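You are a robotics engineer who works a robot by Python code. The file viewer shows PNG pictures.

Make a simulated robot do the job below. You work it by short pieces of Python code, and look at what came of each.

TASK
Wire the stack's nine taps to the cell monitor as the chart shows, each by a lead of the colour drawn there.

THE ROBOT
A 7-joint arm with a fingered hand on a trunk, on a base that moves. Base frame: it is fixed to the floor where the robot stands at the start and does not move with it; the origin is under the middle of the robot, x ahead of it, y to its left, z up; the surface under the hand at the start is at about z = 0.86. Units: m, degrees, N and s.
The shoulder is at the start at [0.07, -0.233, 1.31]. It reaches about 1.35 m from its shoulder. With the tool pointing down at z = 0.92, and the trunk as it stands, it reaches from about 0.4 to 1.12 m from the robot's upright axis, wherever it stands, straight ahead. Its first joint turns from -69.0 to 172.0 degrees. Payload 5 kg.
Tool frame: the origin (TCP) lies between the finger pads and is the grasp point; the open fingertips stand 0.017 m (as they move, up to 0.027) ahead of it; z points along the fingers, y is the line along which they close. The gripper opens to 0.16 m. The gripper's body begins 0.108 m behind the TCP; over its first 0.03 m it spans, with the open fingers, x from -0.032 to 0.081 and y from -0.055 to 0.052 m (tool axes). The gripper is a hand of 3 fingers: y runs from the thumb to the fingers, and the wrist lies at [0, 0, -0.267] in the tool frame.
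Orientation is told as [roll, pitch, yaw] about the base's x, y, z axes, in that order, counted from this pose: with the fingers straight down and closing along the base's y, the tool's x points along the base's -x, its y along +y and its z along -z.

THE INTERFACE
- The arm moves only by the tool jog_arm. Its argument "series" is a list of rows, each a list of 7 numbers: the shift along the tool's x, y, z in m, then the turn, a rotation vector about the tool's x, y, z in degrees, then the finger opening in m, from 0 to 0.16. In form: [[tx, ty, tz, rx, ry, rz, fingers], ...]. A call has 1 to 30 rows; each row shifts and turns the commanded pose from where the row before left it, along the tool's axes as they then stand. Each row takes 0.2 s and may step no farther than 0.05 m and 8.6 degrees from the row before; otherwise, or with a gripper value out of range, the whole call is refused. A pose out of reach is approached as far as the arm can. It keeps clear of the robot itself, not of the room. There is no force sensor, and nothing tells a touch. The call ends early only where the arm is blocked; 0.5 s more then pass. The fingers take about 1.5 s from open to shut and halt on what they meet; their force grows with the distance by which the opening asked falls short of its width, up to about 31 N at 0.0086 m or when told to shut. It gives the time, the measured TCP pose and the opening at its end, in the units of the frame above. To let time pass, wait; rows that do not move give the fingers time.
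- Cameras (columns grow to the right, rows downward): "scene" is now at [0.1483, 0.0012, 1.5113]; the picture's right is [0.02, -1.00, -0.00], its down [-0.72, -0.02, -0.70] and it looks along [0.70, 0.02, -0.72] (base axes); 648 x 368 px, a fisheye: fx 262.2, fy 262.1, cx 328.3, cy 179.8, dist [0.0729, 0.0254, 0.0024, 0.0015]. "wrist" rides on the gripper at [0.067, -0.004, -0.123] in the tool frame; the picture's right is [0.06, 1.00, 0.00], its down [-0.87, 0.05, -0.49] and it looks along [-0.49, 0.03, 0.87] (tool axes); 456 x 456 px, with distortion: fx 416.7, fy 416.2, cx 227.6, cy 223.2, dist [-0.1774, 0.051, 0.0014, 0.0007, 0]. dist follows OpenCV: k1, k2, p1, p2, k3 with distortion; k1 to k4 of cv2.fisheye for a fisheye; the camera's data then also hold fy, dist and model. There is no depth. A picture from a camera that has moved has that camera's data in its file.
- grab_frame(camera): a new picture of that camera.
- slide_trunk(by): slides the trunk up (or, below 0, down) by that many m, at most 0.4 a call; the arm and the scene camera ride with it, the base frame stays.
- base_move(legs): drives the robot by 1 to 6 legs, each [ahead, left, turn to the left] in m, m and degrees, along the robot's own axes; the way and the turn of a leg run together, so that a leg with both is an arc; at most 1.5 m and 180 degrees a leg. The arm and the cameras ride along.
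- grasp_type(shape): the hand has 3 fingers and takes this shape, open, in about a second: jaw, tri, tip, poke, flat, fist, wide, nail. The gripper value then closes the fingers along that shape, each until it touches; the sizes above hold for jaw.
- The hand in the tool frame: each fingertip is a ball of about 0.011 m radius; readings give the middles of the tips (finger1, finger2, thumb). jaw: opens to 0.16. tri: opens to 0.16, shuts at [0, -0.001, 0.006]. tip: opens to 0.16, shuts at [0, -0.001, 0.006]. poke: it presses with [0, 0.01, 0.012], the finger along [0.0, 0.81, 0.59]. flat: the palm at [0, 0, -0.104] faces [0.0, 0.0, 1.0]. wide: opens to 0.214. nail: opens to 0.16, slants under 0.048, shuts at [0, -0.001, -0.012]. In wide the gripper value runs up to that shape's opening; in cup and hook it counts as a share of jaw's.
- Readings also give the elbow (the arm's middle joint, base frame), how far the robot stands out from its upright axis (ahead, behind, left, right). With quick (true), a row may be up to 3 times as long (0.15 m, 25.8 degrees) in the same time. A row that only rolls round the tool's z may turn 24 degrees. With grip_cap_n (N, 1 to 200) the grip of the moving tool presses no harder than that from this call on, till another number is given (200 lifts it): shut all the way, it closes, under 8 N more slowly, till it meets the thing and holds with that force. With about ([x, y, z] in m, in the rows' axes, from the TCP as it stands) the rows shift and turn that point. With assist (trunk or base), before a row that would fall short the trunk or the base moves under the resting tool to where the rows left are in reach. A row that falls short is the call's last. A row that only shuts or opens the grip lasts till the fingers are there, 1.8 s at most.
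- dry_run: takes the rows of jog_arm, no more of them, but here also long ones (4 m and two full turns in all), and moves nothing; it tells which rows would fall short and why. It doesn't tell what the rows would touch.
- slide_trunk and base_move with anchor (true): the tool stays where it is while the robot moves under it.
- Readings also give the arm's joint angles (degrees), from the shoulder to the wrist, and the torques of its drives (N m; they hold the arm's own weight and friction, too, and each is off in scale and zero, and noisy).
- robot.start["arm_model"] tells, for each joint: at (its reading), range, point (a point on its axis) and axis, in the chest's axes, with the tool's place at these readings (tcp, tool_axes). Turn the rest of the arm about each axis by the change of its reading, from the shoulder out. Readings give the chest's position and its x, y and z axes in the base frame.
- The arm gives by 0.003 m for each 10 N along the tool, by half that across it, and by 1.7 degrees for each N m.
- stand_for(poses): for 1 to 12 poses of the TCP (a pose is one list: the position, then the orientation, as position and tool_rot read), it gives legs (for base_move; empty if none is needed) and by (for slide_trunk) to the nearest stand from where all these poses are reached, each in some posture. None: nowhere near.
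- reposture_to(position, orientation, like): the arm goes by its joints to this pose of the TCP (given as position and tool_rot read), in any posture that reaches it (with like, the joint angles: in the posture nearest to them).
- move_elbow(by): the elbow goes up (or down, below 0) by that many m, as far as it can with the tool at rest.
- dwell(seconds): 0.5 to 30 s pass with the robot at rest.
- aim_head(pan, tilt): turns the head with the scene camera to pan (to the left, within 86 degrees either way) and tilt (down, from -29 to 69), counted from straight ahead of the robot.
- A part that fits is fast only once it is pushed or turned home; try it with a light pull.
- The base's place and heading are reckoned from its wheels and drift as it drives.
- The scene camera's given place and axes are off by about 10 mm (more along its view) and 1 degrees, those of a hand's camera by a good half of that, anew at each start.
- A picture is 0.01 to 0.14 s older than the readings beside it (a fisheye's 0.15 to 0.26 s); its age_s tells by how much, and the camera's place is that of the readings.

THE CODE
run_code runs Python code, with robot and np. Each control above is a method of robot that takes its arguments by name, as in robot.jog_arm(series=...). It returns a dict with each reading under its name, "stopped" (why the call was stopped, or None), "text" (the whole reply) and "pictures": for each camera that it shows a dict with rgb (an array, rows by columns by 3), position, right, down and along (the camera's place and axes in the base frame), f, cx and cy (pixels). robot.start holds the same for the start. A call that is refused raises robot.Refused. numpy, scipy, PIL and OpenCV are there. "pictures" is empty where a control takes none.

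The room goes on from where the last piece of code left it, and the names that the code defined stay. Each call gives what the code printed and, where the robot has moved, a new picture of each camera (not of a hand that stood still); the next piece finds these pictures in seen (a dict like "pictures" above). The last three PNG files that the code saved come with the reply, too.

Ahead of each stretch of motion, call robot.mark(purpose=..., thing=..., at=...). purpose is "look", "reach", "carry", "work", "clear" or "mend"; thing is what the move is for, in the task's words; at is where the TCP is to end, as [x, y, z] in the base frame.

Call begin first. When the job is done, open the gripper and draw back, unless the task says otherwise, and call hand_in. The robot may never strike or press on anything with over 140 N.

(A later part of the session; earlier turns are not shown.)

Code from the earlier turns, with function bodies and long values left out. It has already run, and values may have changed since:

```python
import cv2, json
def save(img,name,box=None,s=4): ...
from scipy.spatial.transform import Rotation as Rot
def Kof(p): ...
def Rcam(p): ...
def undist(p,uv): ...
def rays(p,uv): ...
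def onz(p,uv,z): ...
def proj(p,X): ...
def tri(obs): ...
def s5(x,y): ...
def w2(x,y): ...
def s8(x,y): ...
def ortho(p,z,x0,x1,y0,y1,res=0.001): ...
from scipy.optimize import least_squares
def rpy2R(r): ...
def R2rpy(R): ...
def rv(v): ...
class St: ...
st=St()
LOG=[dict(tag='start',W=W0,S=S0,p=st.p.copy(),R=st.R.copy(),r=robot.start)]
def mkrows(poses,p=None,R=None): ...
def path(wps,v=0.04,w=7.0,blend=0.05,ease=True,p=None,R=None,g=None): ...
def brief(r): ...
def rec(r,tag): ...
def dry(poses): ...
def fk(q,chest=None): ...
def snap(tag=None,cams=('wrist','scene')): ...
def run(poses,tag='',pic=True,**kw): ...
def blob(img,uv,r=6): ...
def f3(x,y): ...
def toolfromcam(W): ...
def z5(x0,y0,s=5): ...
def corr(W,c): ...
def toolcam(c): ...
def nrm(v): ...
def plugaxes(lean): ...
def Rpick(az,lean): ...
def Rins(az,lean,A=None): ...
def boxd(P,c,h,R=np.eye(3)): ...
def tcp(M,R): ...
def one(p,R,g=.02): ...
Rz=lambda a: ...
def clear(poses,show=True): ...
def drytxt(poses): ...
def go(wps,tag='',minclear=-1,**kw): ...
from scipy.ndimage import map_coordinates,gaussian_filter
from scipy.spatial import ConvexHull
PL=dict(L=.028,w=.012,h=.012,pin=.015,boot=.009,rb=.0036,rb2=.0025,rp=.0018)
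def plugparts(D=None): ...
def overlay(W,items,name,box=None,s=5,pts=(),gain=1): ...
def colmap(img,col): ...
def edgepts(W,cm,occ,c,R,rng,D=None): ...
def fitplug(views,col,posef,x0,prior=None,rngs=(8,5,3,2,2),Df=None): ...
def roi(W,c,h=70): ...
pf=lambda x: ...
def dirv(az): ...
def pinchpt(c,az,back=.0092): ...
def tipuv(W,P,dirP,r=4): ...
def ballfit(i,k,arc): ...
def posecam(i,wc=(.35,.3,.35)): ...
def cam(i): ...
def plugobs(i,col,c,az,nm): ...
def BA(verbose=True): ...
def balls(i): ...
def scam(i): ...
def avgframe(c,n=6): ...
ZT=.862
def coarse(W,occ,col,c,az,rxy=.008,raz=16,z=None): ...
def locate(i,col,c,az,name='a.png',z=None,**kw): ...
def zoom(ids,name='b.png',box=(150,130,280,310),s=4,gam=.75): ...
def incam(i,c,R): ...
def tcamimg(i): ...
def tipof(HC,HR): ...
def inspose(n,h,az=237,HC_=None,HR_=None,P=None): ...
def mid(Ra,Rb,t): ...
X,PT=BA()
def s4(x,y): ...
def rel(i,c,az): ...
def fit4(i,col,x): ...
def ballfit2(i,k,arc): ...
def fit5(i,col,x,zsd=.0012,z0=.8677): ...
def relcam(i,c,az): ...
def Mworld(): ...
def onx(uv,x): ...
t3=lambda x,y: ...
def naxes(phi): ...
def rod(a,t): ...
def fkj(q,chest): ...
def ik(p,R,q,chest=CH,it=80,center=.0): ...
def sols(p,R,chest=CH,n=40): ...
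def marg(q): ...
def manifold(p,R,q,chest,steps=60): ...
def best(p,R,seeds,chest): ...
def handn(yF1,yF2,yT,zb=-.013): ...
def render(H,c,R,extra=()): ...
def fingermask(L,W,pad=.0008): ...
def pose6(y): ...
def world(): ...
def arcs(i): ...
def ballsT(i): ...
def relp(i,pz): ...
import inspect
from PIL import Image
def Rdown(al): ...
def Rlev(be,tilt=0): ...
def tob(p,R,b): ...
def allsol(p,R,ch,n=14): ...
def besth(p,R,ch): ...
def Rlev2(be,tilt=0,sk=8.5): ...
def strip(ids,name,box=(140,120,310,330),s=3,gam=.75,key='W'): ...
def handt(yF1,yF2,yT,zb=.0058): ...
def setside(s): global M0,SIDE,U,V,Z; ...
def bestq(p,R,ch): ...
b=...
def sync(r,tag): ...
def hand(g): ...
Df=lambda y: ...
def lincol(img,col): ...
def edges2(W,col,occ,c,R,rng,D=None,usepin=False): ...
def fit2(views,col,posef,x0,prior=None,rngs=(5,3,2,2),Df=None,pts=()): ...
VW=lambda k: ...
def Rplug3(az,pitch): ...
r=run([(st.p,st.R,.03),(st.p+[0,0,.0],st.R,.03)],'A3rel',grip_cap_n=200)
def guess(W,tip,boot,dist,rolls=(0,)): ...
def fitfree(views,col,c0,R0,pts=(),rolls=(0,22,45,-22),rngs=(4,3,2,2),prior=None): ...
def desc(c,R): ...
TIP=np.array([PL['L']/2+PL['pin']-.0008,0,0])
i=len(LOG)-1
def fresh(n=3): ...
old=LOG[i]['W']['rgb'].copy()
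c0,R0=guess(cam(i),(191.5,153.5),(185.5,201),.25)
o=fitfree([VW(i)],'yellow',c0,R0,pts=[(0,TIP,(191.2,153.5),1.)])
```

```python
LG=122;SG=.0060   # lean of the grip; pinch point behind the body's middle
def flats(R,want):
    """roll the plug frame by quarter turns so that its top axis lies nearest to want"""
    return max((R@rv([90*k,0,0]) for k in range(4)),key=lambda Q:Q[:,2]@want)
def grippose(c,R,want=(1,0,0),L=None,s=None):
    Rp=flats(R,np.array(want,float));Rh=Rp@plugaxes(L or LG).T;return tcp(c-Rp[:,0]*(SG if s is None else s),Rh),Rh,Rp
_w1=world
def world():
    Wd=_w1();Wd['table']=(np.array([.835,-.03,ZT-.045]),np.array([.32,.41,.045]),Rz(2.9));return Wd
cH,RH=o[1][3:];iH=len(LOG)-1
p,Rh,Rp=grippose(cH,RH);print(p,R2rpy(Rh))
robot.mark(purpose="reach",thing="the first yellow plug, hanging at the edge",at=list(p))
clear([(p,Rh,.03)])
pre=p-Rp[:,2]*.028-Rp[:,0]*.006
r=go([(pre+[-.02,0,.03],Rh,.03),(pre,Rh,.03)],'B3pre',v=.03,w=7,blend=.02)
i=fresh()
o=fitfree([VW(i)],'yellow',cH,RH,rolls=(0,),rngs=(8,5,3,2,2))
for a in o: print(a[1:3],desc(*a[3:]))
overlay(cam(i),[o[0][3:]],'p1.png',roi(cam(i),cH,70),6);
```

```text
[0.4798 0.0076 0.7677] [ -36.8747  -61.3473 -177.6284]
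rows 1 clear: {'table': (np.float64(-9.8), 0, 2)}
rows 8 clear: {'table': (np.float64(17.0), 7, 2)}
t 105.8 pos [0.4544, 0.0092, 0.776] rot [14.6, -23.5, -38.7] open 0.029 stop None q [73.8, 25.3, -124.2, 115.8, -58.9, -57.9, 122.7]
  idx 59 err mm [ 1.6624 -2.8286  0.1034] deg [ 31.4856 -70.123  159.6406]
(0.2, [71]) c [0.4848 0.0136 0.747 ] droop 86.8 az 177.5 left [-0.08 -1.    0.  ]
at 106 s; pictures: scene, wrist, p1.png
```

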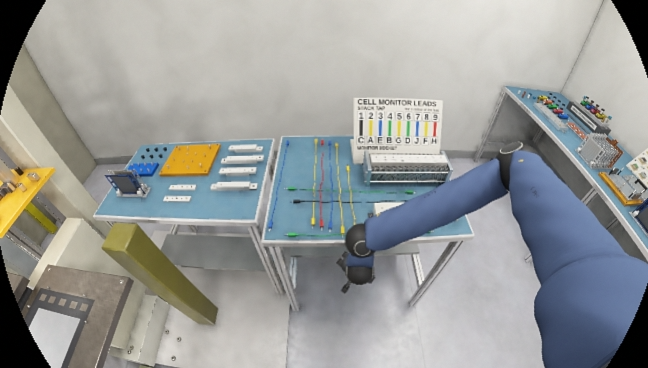

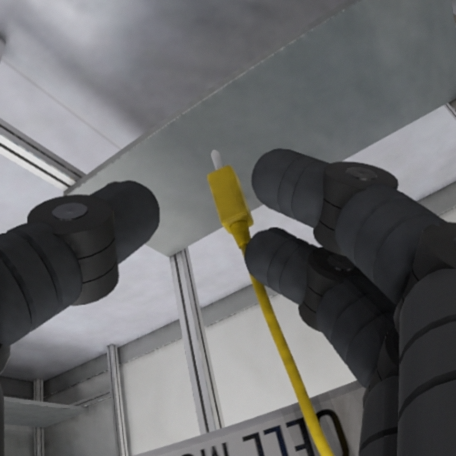

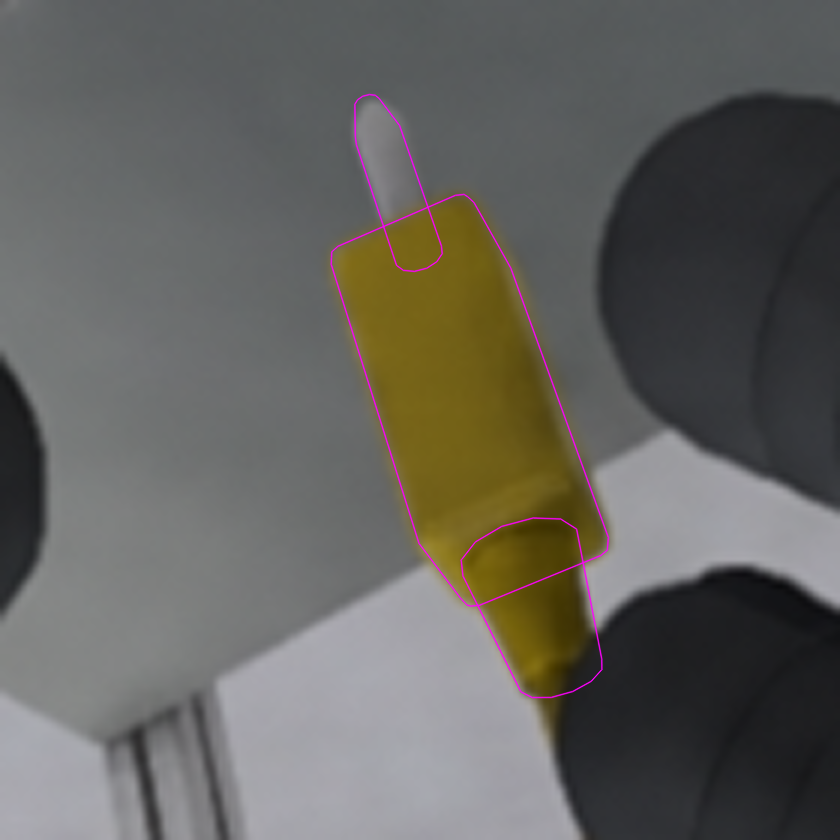

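```python
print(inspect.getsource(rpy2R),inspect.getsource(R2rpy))
R0=np.diag([-1.,1,-1])
LOG[59]['R']=rpy2R(LOG[59]['r']['tool_rot']);print(R2rpy(Rh),np.degrees(Rot.from_matrix(LOG[59]['R']@st.R.T).as_rotvec()))
print(np.degrees(Rot.from_matrix(rpy2R(LOG[58]['r']['tool_rot'])@LOG[58]['R'].T).as_rotvec()))
o=fitfree([VW(59)],'yellow',cH,RH,rolls=(0,),rngs=(8,5,3,2,2));print(o[0][1:3],desc(*o[0][3:]));c1,R1=o[0][3:]
o=fitfree([VW(58),VW(59)],'yellow',c1,R1,rolls=(0,),rngs=(5,3,2,2));print(o[0][1:3],desc(*o[0][3:]))
print(relp(59,(c1,flats(R1,np.array([1.,0,0])))))
print(cam(58)['position'],cam(59)['position'])
```

```text
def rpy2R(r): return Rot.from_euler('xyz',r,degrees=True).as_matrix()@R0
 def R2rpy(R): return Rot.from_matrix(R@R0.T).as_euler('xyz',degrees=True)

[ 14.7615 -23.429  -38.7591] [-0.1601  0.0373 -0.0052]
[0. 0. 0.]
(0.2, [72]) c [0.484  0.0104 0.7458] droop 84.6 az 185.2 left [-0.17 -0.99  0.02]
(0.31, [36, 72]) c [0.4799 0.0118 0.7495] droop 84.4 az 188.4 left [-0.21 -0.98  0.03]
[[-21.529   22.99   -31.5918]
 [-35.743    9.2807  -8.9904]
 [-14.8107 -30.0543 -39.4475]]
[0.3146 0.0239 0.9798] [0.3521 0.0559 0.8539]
at 106 s; pictures: none, as the robot has not moved
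```

```python
def onx(W,uv,x0=.5135,y0=.0136):
    n=np.array([np.cos(np.radians(2.9)),np.sin(np.radians(2.9)),0]);d=rays(W,uv);t=(np.array([x0,y0,0])-W['position'])@n/(d@n);return W['position']+d*t[:,None]
print(onx(cam(58),np.array([[230,311.],[230,349],[230,357],[230,366],[230,279]])))
print(onx(cam(59),np.array([[250,417.],[340,385]])))
print(tri([(cam(58),(178,312)),(cam(59),(334,408))]))
save(LOG[59]['W']['rgb'],'p1.png',(150,330,400,456),4);save(LOG[58]['W']['rgb'],'p2.png',(40,260,300,400),4)
```

```text
[[0.512  0.044  0.832 ]
 [0.512  0.044  0.8577]
 [0.512  0.044  0.8626]
 [0.512  0.044  0.8681]
 [0.512  0.0439 0.8072]]
[[ 0.5151 -0.0177  0.8258]
 [ 0.5131  0.0221  0.8259]]
(array([0.5172, 0.0148, 0.8321]), [array([2., 1.]), array([-3.6, -0. ])])
at 106 s; pictures: p1.png, p2.png
```

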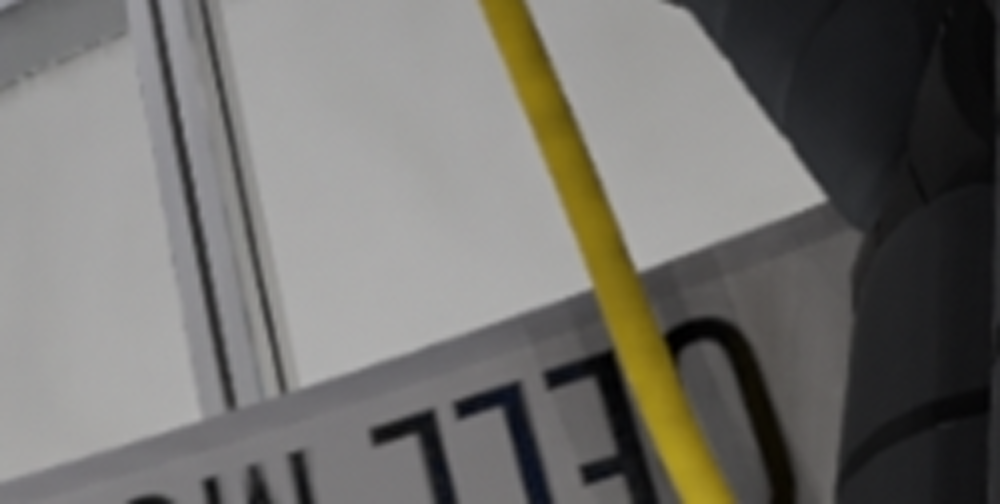

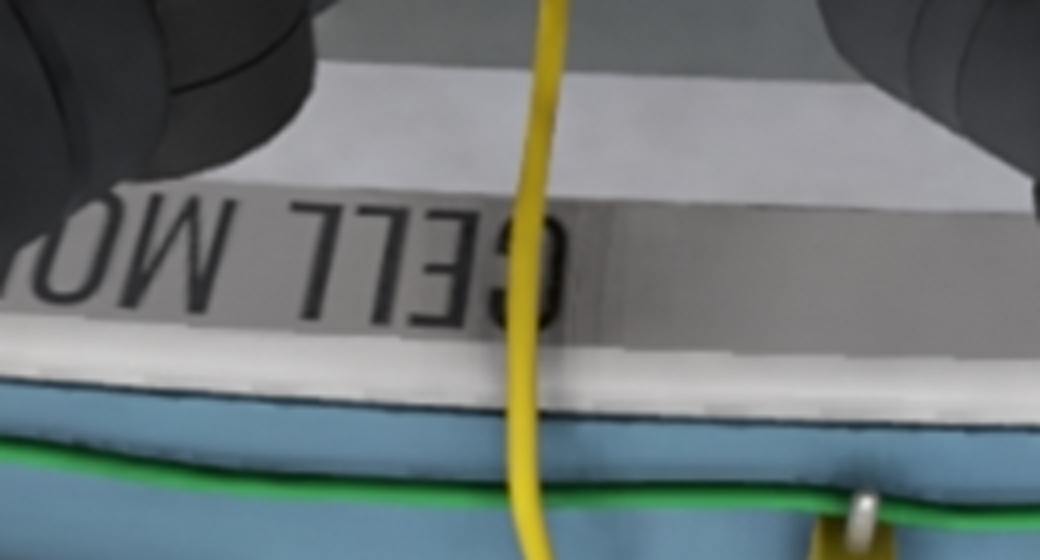

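```python
def world():
    Wd=_w1();Wd['table']=(np.array([.835,-.03,ZT-.019]),np.array([.32,.41,.019]),Rz(2.9));return Wd
cH,RH=o[0][3:];cH=np.array([.480,.0115,.749])
LG=125
p,Rh,Rp=grippose(cH,RH);print(p,R2rpy(Rh))
ps=[(st.p,st.R,.04)]+path([(p,Rh,.04)],v=.014,w=4,g=.04)
b=clear(ps);assert b.get('table',[1])[0]>.002
r=run(ps,'B3at')
i=fresh()
o=fitfree([VW(i)],'yellow',cH,RH,rolls=(0,),rngs=(8,5,3,2,2));print(o[0][1:3],desc(*o[0][3:]));c1,R1=o[0][3:]
print(relp(i,(c1,flats(R1,np.array([1.,0,0])))))
overlay(cam(i),[o[0][3:]],'p1.png',(130,90,320,280),5);
```

```text
[0.483  0.0072 0.7629] [ 14.7669 -26.1404 -41.818 ]
rows 5 clear: {'table': (np.float64(-1.8), 4, 2)}
Traceback (most recent call last):
  File "code88", line 7, in <module>
    b=clear(ps);assert b.get('table',[1])[0]>.002
                       ^^^^^^^^^^^^^^^^^^^^^^^^^^
AssertionError
at 106 s; pictures: none, as the robot has not moved
```

```python
for L_ in(122,126,130,135):
    p,Rh,Rp=grippose(cH,RH,L=L_)
    print(L_,[round(clear([(p,Rh,g)],False)['table'][0]*1e3,1) for g in(.04,.03,.022,.008)])
LG=130
p,Rh,Rp=grippose(cH,RH)
ps=[(st.p,st.R,.038)]+path([(p-Rp[:,2]*.008,Rh,.038),(p,Rh,.026)],v=.012,w=4,g=.038,blend=0)
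b=clear(ps);assert b.get('table',[1])[0]>.003
r=run(ps,'B3at')
i=fresh()
o=fitfree([VW(i)],'yellow',cH,RH,rolls=(0,),rngs=(8,5,3,2,2));print(o[0][1:3],desc(*o[0][3:]));c1,R1=o[0][3:]
print(relp(i,(c1,flats(R1,np.array([1.,0,0])))))
overlay(cam(i),[o[0][3:]],'p1.png',(130,90,320,280),5);
```

```text
122 [np.float64(-4.5), np.float64(-2.7), np.float64(-1.2), np.float64(1.4)]
126 [np.float64(-0.8), np.float64(1.3), np.float64(3.0), np.float64(6.0)]
130 [np.float64(2.3), np.float64(4.6), np.float64(6.4), np.float64(9.6)]
135 [np.float64(6.1), np.float64(8.5), np.float64(10.4), np.float64(13.8)]
rows 5 clear: {'table': (np.float64(5.5), 4, 2)}
t 108.1 pos [0.4836, 0.0042, 0.7631] rot [17.5, -30.5, -43.0] open 0.0258 stop None q [71.0, 22.4, -123.7, 111.4, -65.2, -65.1, 129.9]
  idx 60 err mm [ 1.2353 -3.131  -0.1011] deg [-0.1115  0.0438 -0.0604]
(0.18, [101]) c [0.4824 0.0107 0.7466] droop 84.6 az 179.8 left [-0.14 -0.99  0.01]
[[-10.0071  21.5135   2.8105]
 [-27.1208   6.6763  22.4728]
 [ -5.2715 -26.9908  -6.9749]]
at 108 s; pictures: scene, wrist, p1.png
```

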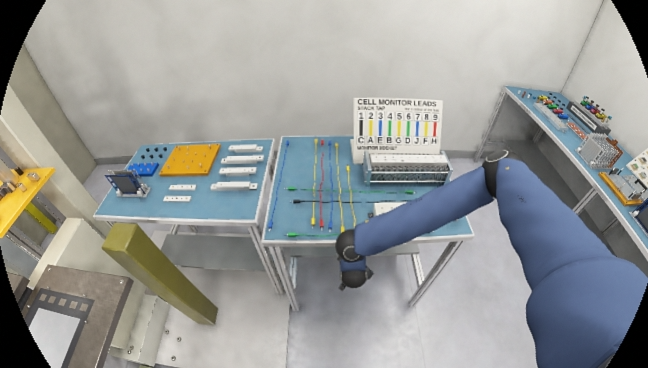

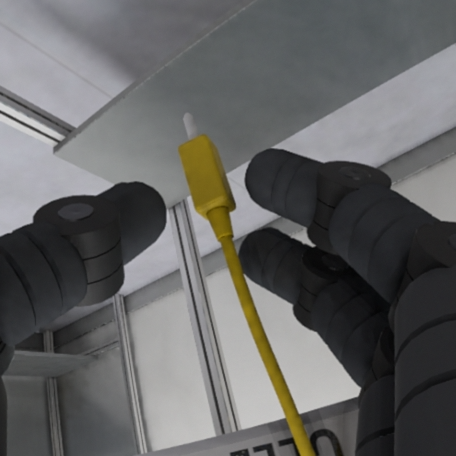

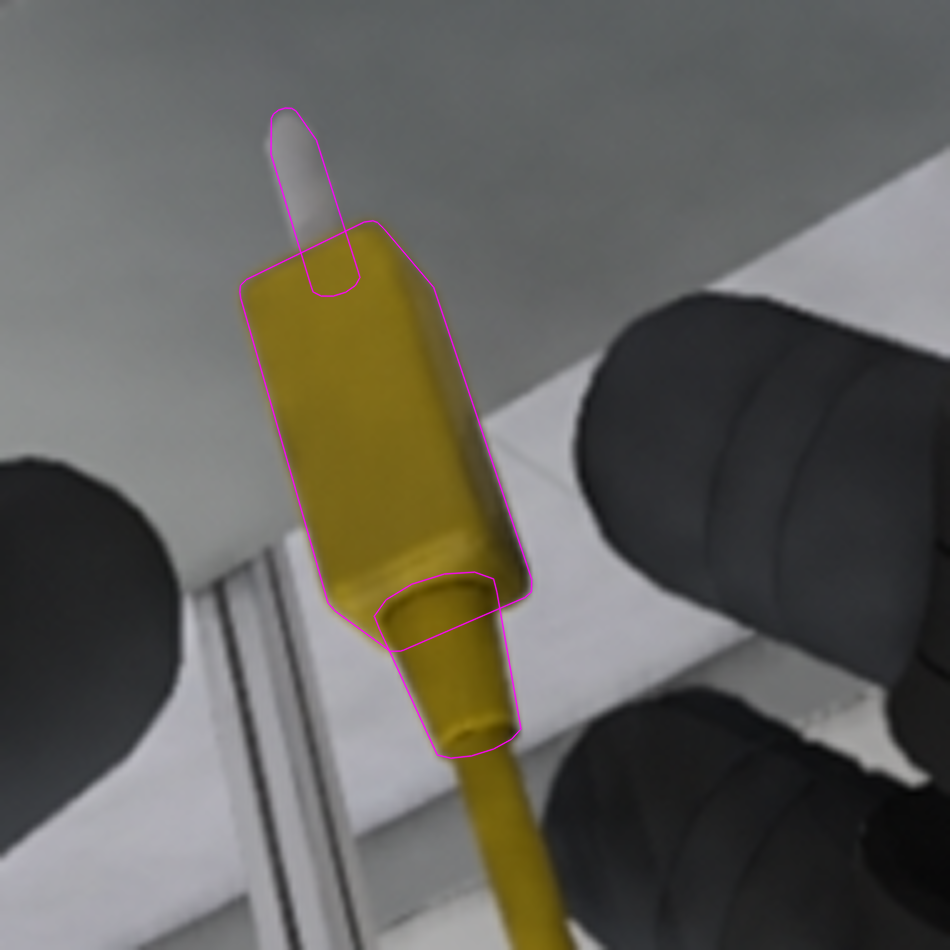

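```python
Rp=flats(R1,np.array([1.,0,0]));p=st.p+Rp@[.001,.002,.0022]
r=run([(p,st.R,.026),(p,st.R,0.),(p,st.R,0.)],'B3close');print(r['fingertips'],r['opening'])
i=fresh()
o=fitfree([VW(i)],'yellow',c1,R1,rolls=(0,),rngs=(8,5,3,2,2));print(o[0][1:3],desc(*o[0][3:]));c2,R2=o[0][3:]
print(relp(i,(c2,flats(R2,np.array([1.,0,0])))))
overlay(cam(i),[o[0][3:]],'p1.png',(130,90,320,280),5);
```

```text
t 109.8 pos [0.4851, 0.0073, 0.7632] rot [17.5, -30.5, -43.0] open 0.0019 stop None q [71.0, 22.3, -123.6, 111.1, -65.1, -64.9, 129.7]
  idx 61 err mm [ 0.3733 -1.6919  1.2247] deg [-0.1115  0.0438 -0.0604]
[[0.0145, 0.0139, 0.0072], [-0.0151, 0.0012, 0.0014], [0.0004, -0.0093, 0.0034]] 0.0019
(0.1, [38]) c [0.4825 0.0134 0.7479] droop 76.9 az 286.9 left [-0.14 -0.97  0.21]
[[ -6.3265  13.1146   3.9018]
 [-16.4543 -15.5515  17.2726]
 [ -6.3204 -15.7697   1.3544]]
at 110 s; pictures: scene, wrist, p1.png
```

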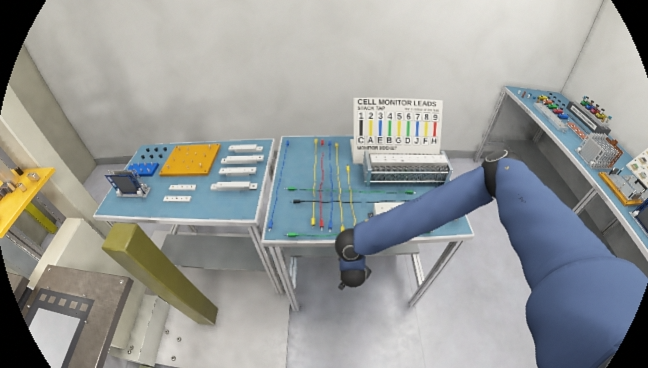

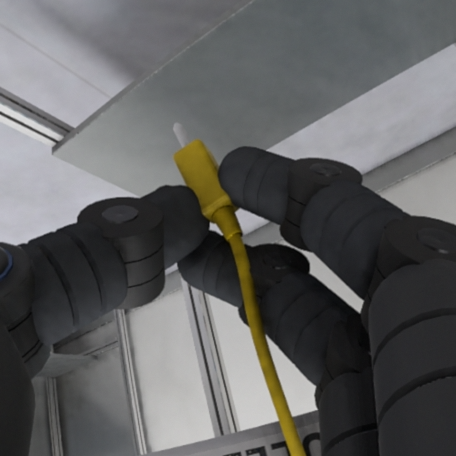

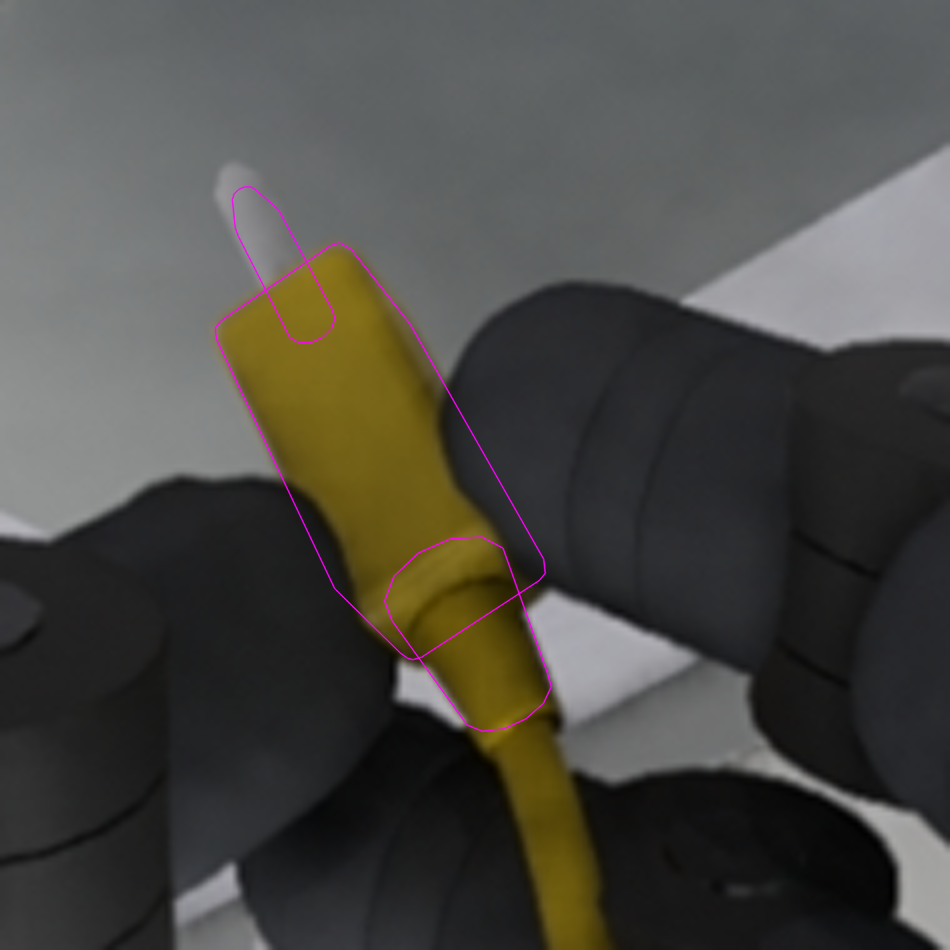

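```python
def tiploc(W,c,R,rng=6):
    """pin tip pixel: follow the pin's axis in the picture; returns the tip's end and a point on its axis"""
    img=W['rgb'].astype(float);u0,u1=proj(W,[c+R[:,0]*(PL['L']/2+.008),c+R[:,0]*(PL['L']/2+PL['pin'])]);d=nrm(u1-u0);n=np.array([-d[1],d[0]])
    return u0,u1,d,n
BOOT=np.array([-PL['L']/2-PL['boot'],0,0])
i=61;T=tcamimg(i);occ=fingermask(LOG[i],None,.001)
ct,Rt=incam(i,c2,flats(R2,np.array([1.,0,0])))
o=fitfree([(T,occ)],'yellow',ct,Rt,rolls=(0,10,-10),rngs=(3,2,2),pts=[(0,TIP,(176.6,124.2),.3),(0,BOOT,(233.2,234.4),.5)])
B=ballsT(i)
for a in o: print(a[1:3],np.round(a[3]*1e3,1),np.round(a[4][:,0],3),np.round(a[4][:,1],3),'\n',np.round((B-a[3])@a[4]*1e3,1))
print(B*1e3)
overlay(T,[o[0][3:]],'p1.png',(150,105,270,250),7,gain=1.5);
```

```text
(0.17, [45]) [10.9 -0.3 11.6] [ 0.436 -0.427  0.792] [0.583 0.804 0.112] 
 [[ -7.4  13.7   1. ]
 [-19.9 -14.9  12.5]
 [ -7.8 -15.2  -1.9]]
(0.17, [44]) [11.  -0.3 11.6] [ 0.436 -0.427  0.792] [0.583 0.804 0.112] 
 [[ -7.4  13.7   1. ]
 [-19.9 -14.9  12.5]
 [ -7.8 -15.2  -1.9]]
(0.18, [43]) [11.  -0.3 11.5] [ 0.435 -0.426  0.793] [0.579 0.807 0.116] 
 [[ -7.3  13.7   1.1]
 [-19.8 -14.8  12.8]
 [ -7.7 -15.2  -1.7]]
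[[ 14.9872  14.311    7.9467]
 [-14.9968   1.4657   1.6974]
 [  0.0067  -9.9422   2.6398]]
at 110 s; pictures: p1.png
```

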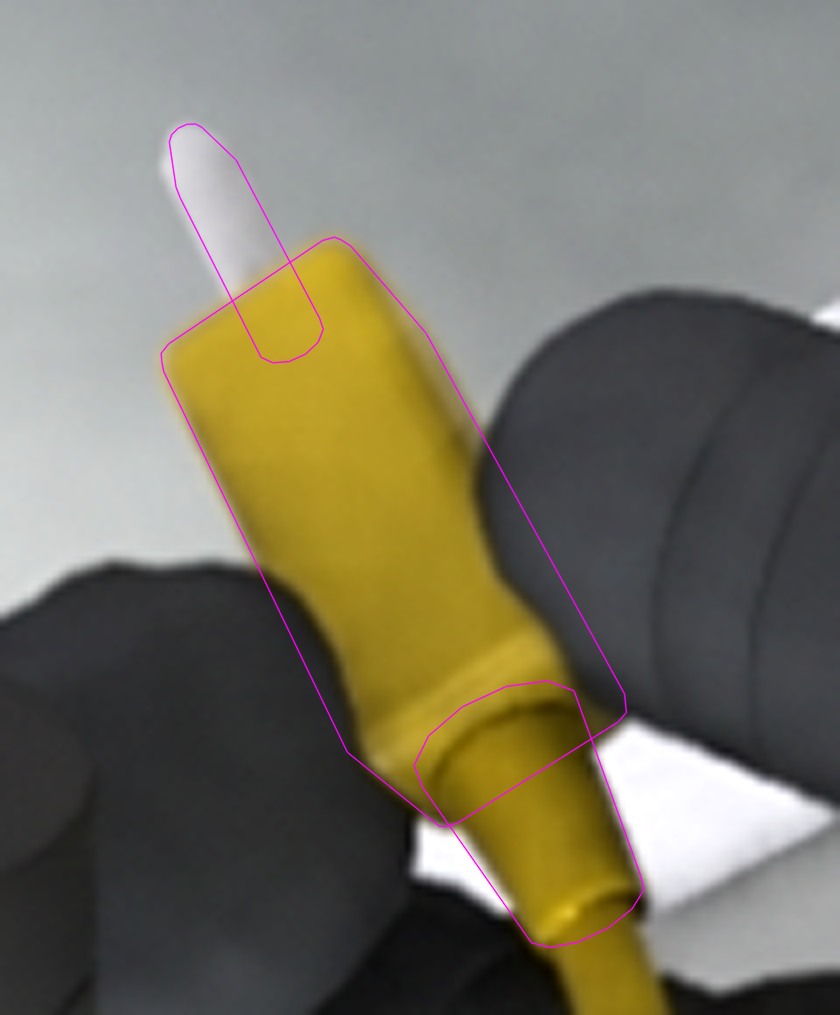

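```python
cT,AT=o[0][3:]
def insp(n,az,h,cT_=None,A=None):
    """TCP pose with the plug upright and its pin tip h above hole n"""
    A=AT if A is None else A;c=cT if cT_ is None else cT_;R=Rins(az,None,A)
    return PT[n]+[0,0,h]-R@(c+A[:,0]*(PL['L']/2+PL['pin'])),R
pI,RI=insp('F',65,.015);print(pI,R2rpy(RI),RI[:,2])
robot.mark(purpose="carry",thing="the first yellow lead's plug to socket F",at=list(pI))
Rv=Rdown(170)
r=go([(st.p+[-.03,0,.02],None,None),((.452,.012,.95),mid(st.R,Rv,.35),None),((.45,.02,1.25),Rv,None)],'C3up',v=.035,w=6,blend=.04)
print(r['fingertips'])
i=len(LOG)-1;strip([i-1,i],'p1.png',box=(130,90,320,280),s=4);save(LOG[i]['S']['rgb'],'p2.png',(250,90,490,300),4)
```

```text
[ 0.6507 -0.2654  0.9638] [ 28.3147 -25.8613  24.5897] [ 0.1518  0.5911 -0.7922]
rows 16 clear: {'table': (np.float64(15.2), 0, 2)}
t 114.2 pos [0.4489, 0.0201, 1.2499] rot [0.2, 0.0, -10.1] open 0.002 stop None q [121.9, 30.6, -111.0, 128.1, -70.2, 18.8, 105.8]
  idx 62 err mm [-1.1  0.1 -0.1] deg [ 0.1969 -0.0349 -0.1   ]
[[0.0145, 0.0139, 0.0072], [-0.0151, 0.0012, 0.0014], [0.0004, -0.0093, 0.0034]]
at 114 s; pictures: scene, wrist, p1.png, p2.png
```

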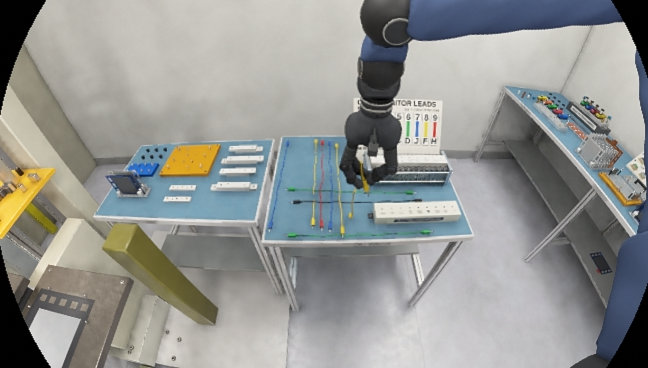

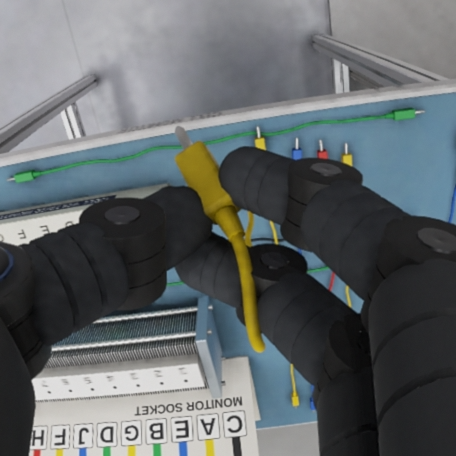

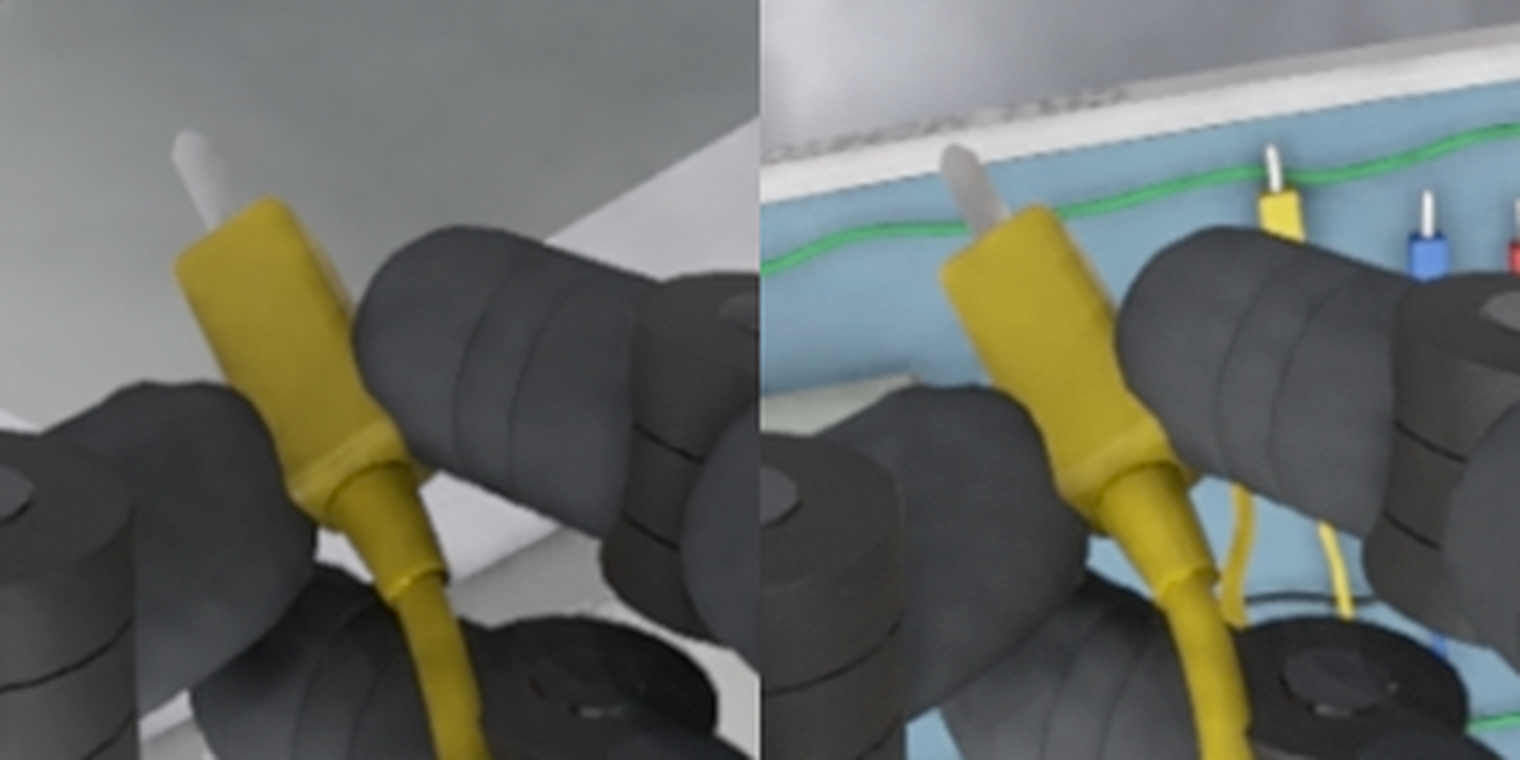

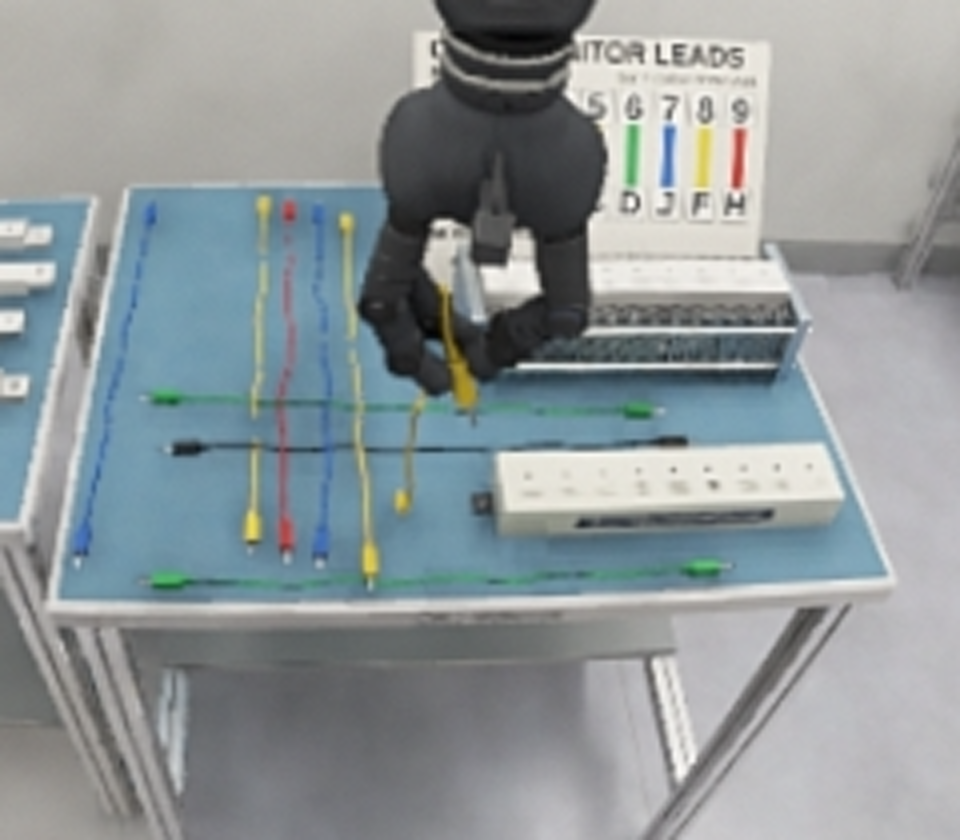

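```python
print(onz(scam(62),np.array([[250+402/4,90+503/4]]),.885))
def inhand(i,col,c,A,tip=None,boot=None,show='p1.png',rngs=(5,3,2,2)):
    T=tcamimg(i);occ=fingermask(LOG[i],None,.001);pts=[]
    if tip is not None: pts.append((0,TIP,tip,.3))
    if boot is not None: pts.append((0,BOOT,boot,.5))
    o=fitfree([(T,occ)],col,c,A,rolls=(0,),rngs=rngs,pts=pts)[0];B=np.array(LOG[i]['r']['fingertips'])
    print('in hand',o[1:3],np.round(o[3]*1e3,1),'axis',np.round(o[4][:,0],3),'tip',np.round((o[3]+o[4]@TIP)*1e3,1),'balls',np.round((B-o[3])@o[4]*1e3,1)[[0,2]].tolist())
    if show: overlay(T,[o[3:]],show,(140,80,290,260),5,gain=1.2)
    return o[3],o[4]
cT,AT=inhand(62,'yellow',cT,AT,tip=(130+(957-760)/4,90+152/4),boot=(130+(1187-760)/4,90+582/4),show=None)
pI,RI=insp('F',65,.02)
r=go([((.41,.0,1.305),mid(st.R,RI,.25),None),((.405,-.10,1.24),mid(st.R,RI,.5),None),((.46,-.245,1.03),RI,None),(pI+[-.05,0,.015],RI,None),(pI,RI,None)],'C3over',v=.035,w=6,blend=.04)
i=fresh();overlay(cam(i),[],'p1.png',None,2,pts=[PT[n] for n in 'ABCDEFGHJ']);save(LOG[i]['S']['rgb'],'p2.png',(250,90,490,300),4)
```

```text
[[0.6194 0.0298 0.885 ]]
in hand (0.38, [39]) [11.3  0.4  9.3] axis [ 0.39  -0.423  0.818] tip [ 22.4 -11.6  32.5] balls [[-6.2, 12.4, 1.8], [-5.0, -15.0, 0.9]]
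rows 20 clear: {'mon': (np.float64(37.5), 19, 3)}
t 119.2 pos [0.6516, -0.2633, 0.9667] rot [27.2, -22.7, 28.0] open 0.002 stop None q [92.5, 59.6, -119.8, 92.1, -37.7, 25.4, 4.2]
  idx 63 err mm [-0.684   0.1831  0.1744] deg [-0.2698  0.1626  0.0095]
at 121 s; pictures: scene, wrist, p1.png, p2.png
```

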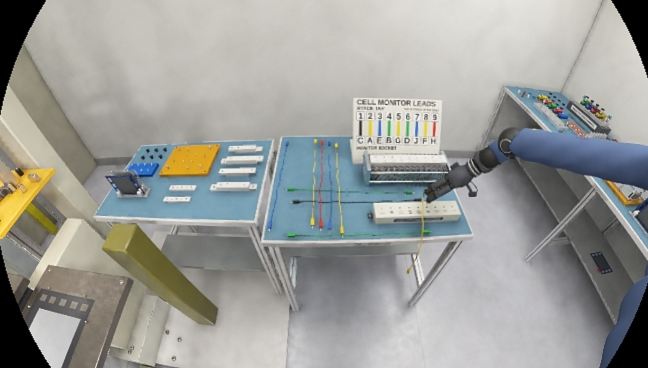

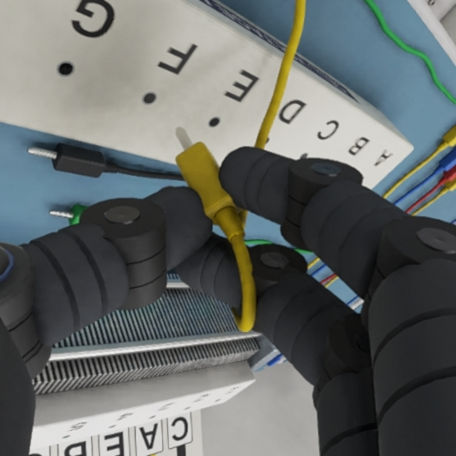

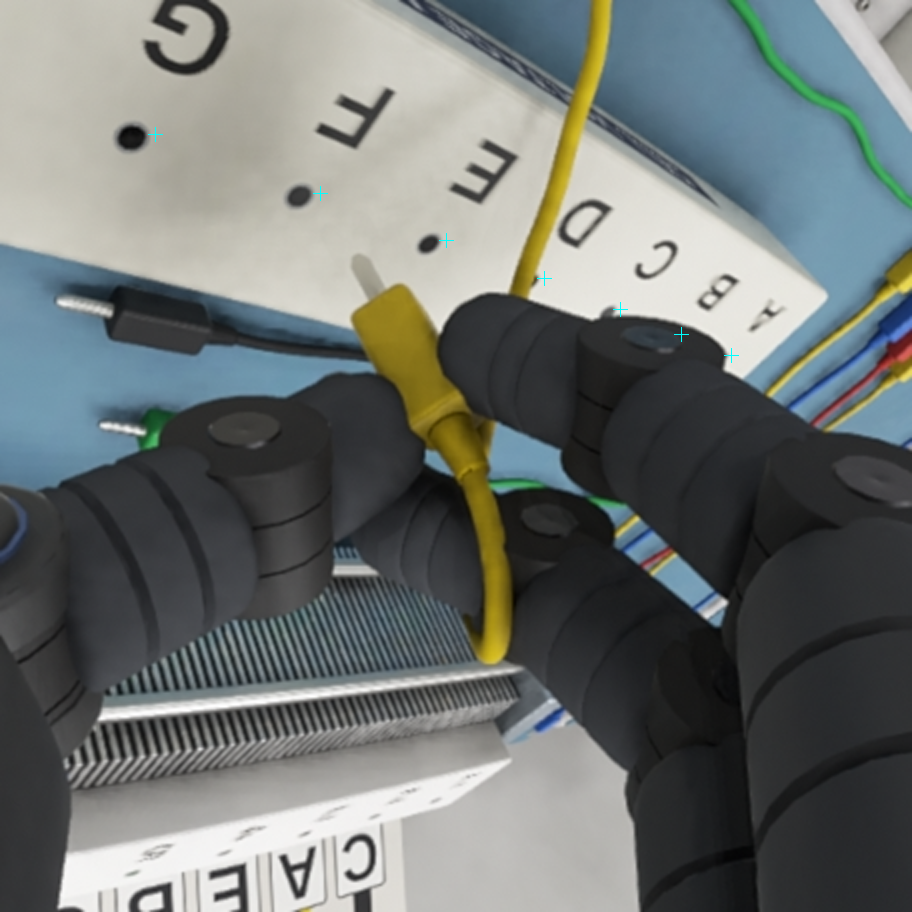

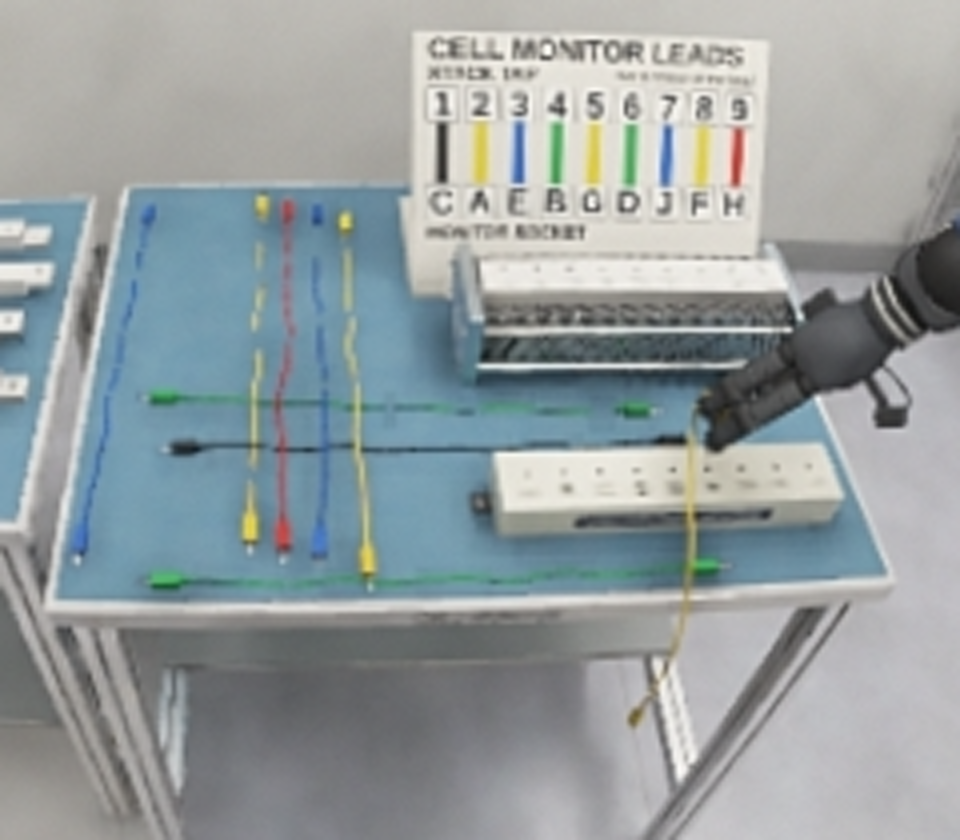

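```python
def holes(i,names,guess=None,show=True,sz=.0012):
    """offset of the hole row as this picture sees it"""
    W=cam(i);P=np.array([PT[n] for n in names]);uv=proj(W,P+(0 if guess is None else guess));g=W['rgb'].astype(float).mean(2)
    dog=cv2.GaussianBlur(g,(0,0),9)-cv2.GaussianBlur(g,(0,0),2.5);best=(-1e9,)
    for dx in range(-16,17):
        for dy in range(-16,17):
            q=np.clip(np.round(uv+[dx,dy]).astype(int),0,455);s=np.minimum(dog[q[:,1],q[:,0]],45).sum()-.3*np.hypot(dx,dy)
            if s>best[0]: best=(s,dx,dy)
    ob=[]
    for n,u,X in zip(names,uv+best[1:],P):
        rr=int(round(.0025/np.linalg.norm(X-W['position'])*417*1.55))+1;b,a,m=blob(W['rgb'],u,rr);ob.append(b)
        if show: print('  ',n,np.round(b,1),'area',round(a),'contrast',round(m))
    ob=np.array(ob)
    s=least_squares(lambda d:np.r_[((proj(W,P+d*1e-3)-ob)/.35).ravel(),d[2]*1e-3/sz,d[:2]/8],np.zeros(3),loss='soft_l1')
    if show: print('  offset mm',np.round(s.x,2),'res',np.round(proj(W,P+s.x*1e-3)-ob,1).tolist())
    return s.x*1e-3,dict(zip(names,ob))
i=63
d,ob=holes(i,'GFE');d2,_=holes(i,'GFE',sz=.02,show=False);print(d2)
save(LOG[i]['W']['rgb'],'p2.png',(140,80,290,260),5)
cT,AT=inhand(i,'yellow',cT,AT,tip=(179.6,129.3),boot=(236.7,235.5))
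```

```text
G [65.4 68.4] area 141 contrast 166
   F [149.1  97.7] area 100 contrast 132
   E [213.9 121.6] area 68 contrast 156
  offset mm [ 2.58 -3.38 -0.35] res [[-0.1, 0.3], [0.1, -0.0], [0.1, -0.3]]
[ 0.0026 -0.0034 -0.0004]
in hand (0.43, [36]) [11.8  0.7  8. ] axis [ 0.367 -0.421  0.83 ] tip [ 22.2 -11.3  31.5] balls [[-5.9, 12.9, 2.0], [-3.7, -15.2, 2.1]]
at 121 s; pictures: p2.png, p1.png
```

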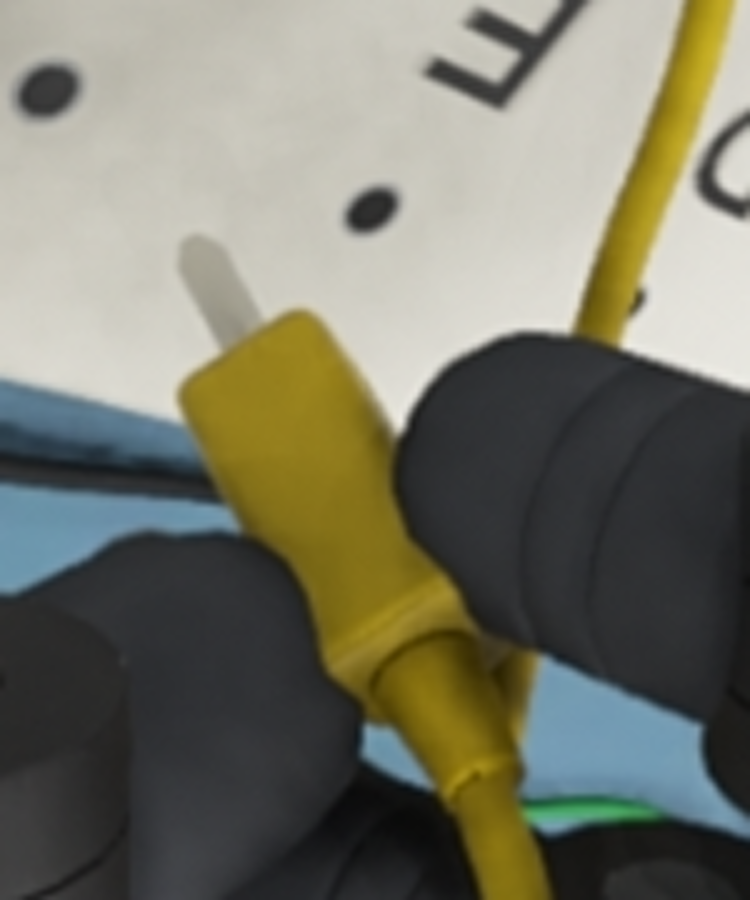

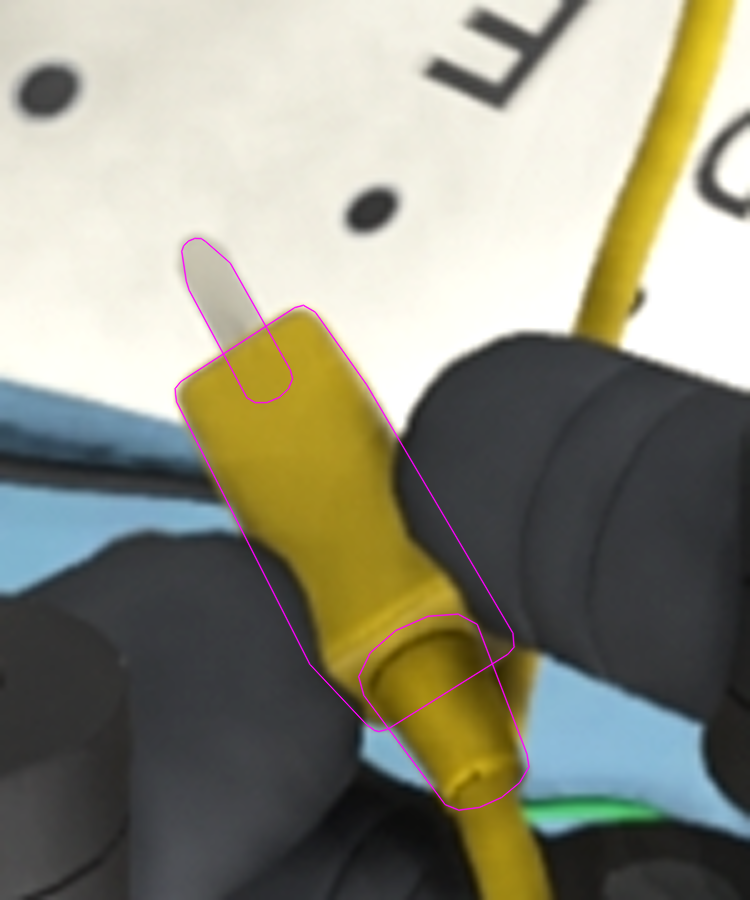

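```python
def pinparts(D=None):
    D=D or PL;t=np.linspace(0,2*np.pi,16,endpoint=False);ring=lambda x,r:np.c_[np.full(16,x),r*np.cos(t),r*np.sin(t)];e=D['L']/2+D['pin']
    return np.r_[ring(D['L']/2,D['rp']),ring(e-.0035,D['rp']),ring(e-.0006,D['rp']*.6),ring(e,D['rp']*.25)]
def pinedges(W,occ,c,R,rng,D=None):
    pin=pinparts(D);body=plugparts(D)[0];uv=proj(W,pin@R.T+c);h=ConvexHull(uv).vertices;ub=proj(W,body@R.T+c);ub=ub[ConvexHull(ub).vertices].astype(np.float32)
    img=W['rgb'].astype(float);out=[];Q=uv[h];seg=np.linalg.norm(np.roll(Q,-1,0)-Q,axis=1);cs=np.r_[0,np.cumsum(seg)]
    for s in np.arange(.5,cs[-1],1.5):
        k=np.searchsorted(cs,s)-1;i,j=h[k],h[(k+1)%len(h)];t=(s-cs[k])/seg[k];d=uv[j]-uv[i];nn=np.array([d[1],-d[0]])/seg[k];q=uv[i]+d*t
        if cv2.pointPolygonTest(ub,(float(q[0]),float(q[1])),True)>-2.5 or q.min()<8 or q.max()>447: continue
        if occ is not None and occ[int(round(q[1]+2*nn[1])),int(round(q[0]+2*nn[0]))]: continue
        ss=np.arange(-rng-1,rng+1.01,.25);P=q+ss[:,None]*nn;C=np.stack([map_coordinates(img[...,ch],[P[:,1],P[:,0]],order=1) for ch in range(3)],1)
        g=np.linalg.norm(C[6:]-C[:-6],axis=1);s2=ss[3:-3];a=np.argmax(g*np.exp(-(s2/(rng*1.5))**2))
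        if g[a]<14 or a==0 or a==len(g)-1: continue
        lo,hi=max(a-4,0),a+5;w=np.clip(g[lo:hi]-.6*g[a],0,None);out.append((2,i,j,t,nn,q+nn*(w*s2[lo:hi]).sum()/w.sum()))
    return out
def fit2(views,col,posef,x0,prior=None,rngs=(5,3,2,2),Df=None,pts=(),usepin=True):
    x=np.array(x0,float)
    for it,rng in enumerate(rngs):
        E=[edges2(W,col,occ,*posef(x),rng,Df(x) if Df else None)+(pinedges(W,occ,*posef(x),rng,Df(x) if Df else None) if usepin and rng<=3 else []) for W,occ in views]
        def res(x):
            c,R=posef(x);D=Df(x) if Df else None;body,_,boot=plugparts(D);pp=(body,boot,pinparts(D));o=[]
            for (W,_),e in zip(views,E):
                if not e: continue
                P=np.array([pp[k][i]*(1-t)+pp[k][j]*t for k,i,j,t,_,_ in e]);uv=proj(W,P@R.T+c)
                o+=list(((uv-np.array([a[5] for a in e]))*np.array([a[4] for a in e])).sum(1)*np.array([(1,.5,.5)[a[0]] for a in e])/.35)
            for v,P,uv,sg in pts: o+=list((proj(views[v][0],R@P+c)[0]-uv)/sg)
            return np.r_[o,prior(x) if prior else []]
        s=least_squares(res,x,loss='soft_l1' if rng>2 else 'cauchy',x_scale='jac');x=s.x
    st.E=E;st.fit=s
    return x,[len(e) for e in E],round(float(np.median(np.abs(s.fun))*1.48*.35),2)
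def showE(W,pz,box,s=7,name='p1.png',gain=1.2,v=0):
    im=overlay(W,[pz],None,box,s,gain=gain)
    for e in st.E[v]: cv2.circle(im,tuple(np.round((e[5]-box[:2]+.5)*s-.5).astype(int).tolist()),2,(0,255,255),-1)
    if name: Image.fromarray(im).save(name)
    return im
ims=[]
for k in(61,62,63):
    c_,A_=inhand(k,'yellow',cT,AT,show=None,rngs=(5,4,3,3,2,2,2));ims.append(showE(tcamimg(k),(c_,A_),(160,110,260,250),6,None))
Image.fromarray(np.concatenate(ims,1)).save('p1.png')
```

```text
in hand (0.19, [67]) [10.9 -0.3 11.9] axis [ 0.432 -0.432  0.792] tip [ 23.1 -12.5  34.3] balls [[-8.3, 12.9, 0.6], [-7.3, -14.4, -1.5]]
in hand (0.12, [70]) [11.   0.4 10.3] axis [ 0.391 -0.425  0.816] tip [ 22.1 -11.7  33.4] balls [[-6.9, 12.5, 1.1], [-5.7, -14.9, 0.1]]
in hand (0.16, [67]) [11.4  0.6  8.9] axis [ 0.381 -0.425  0.821] tip [ 22.2 -11.4  32.2] balls [[-6.5, 13.1, 1.2], [-4.5, -15.1, 1.2]]
at 121 s; pictures: p1.png
```

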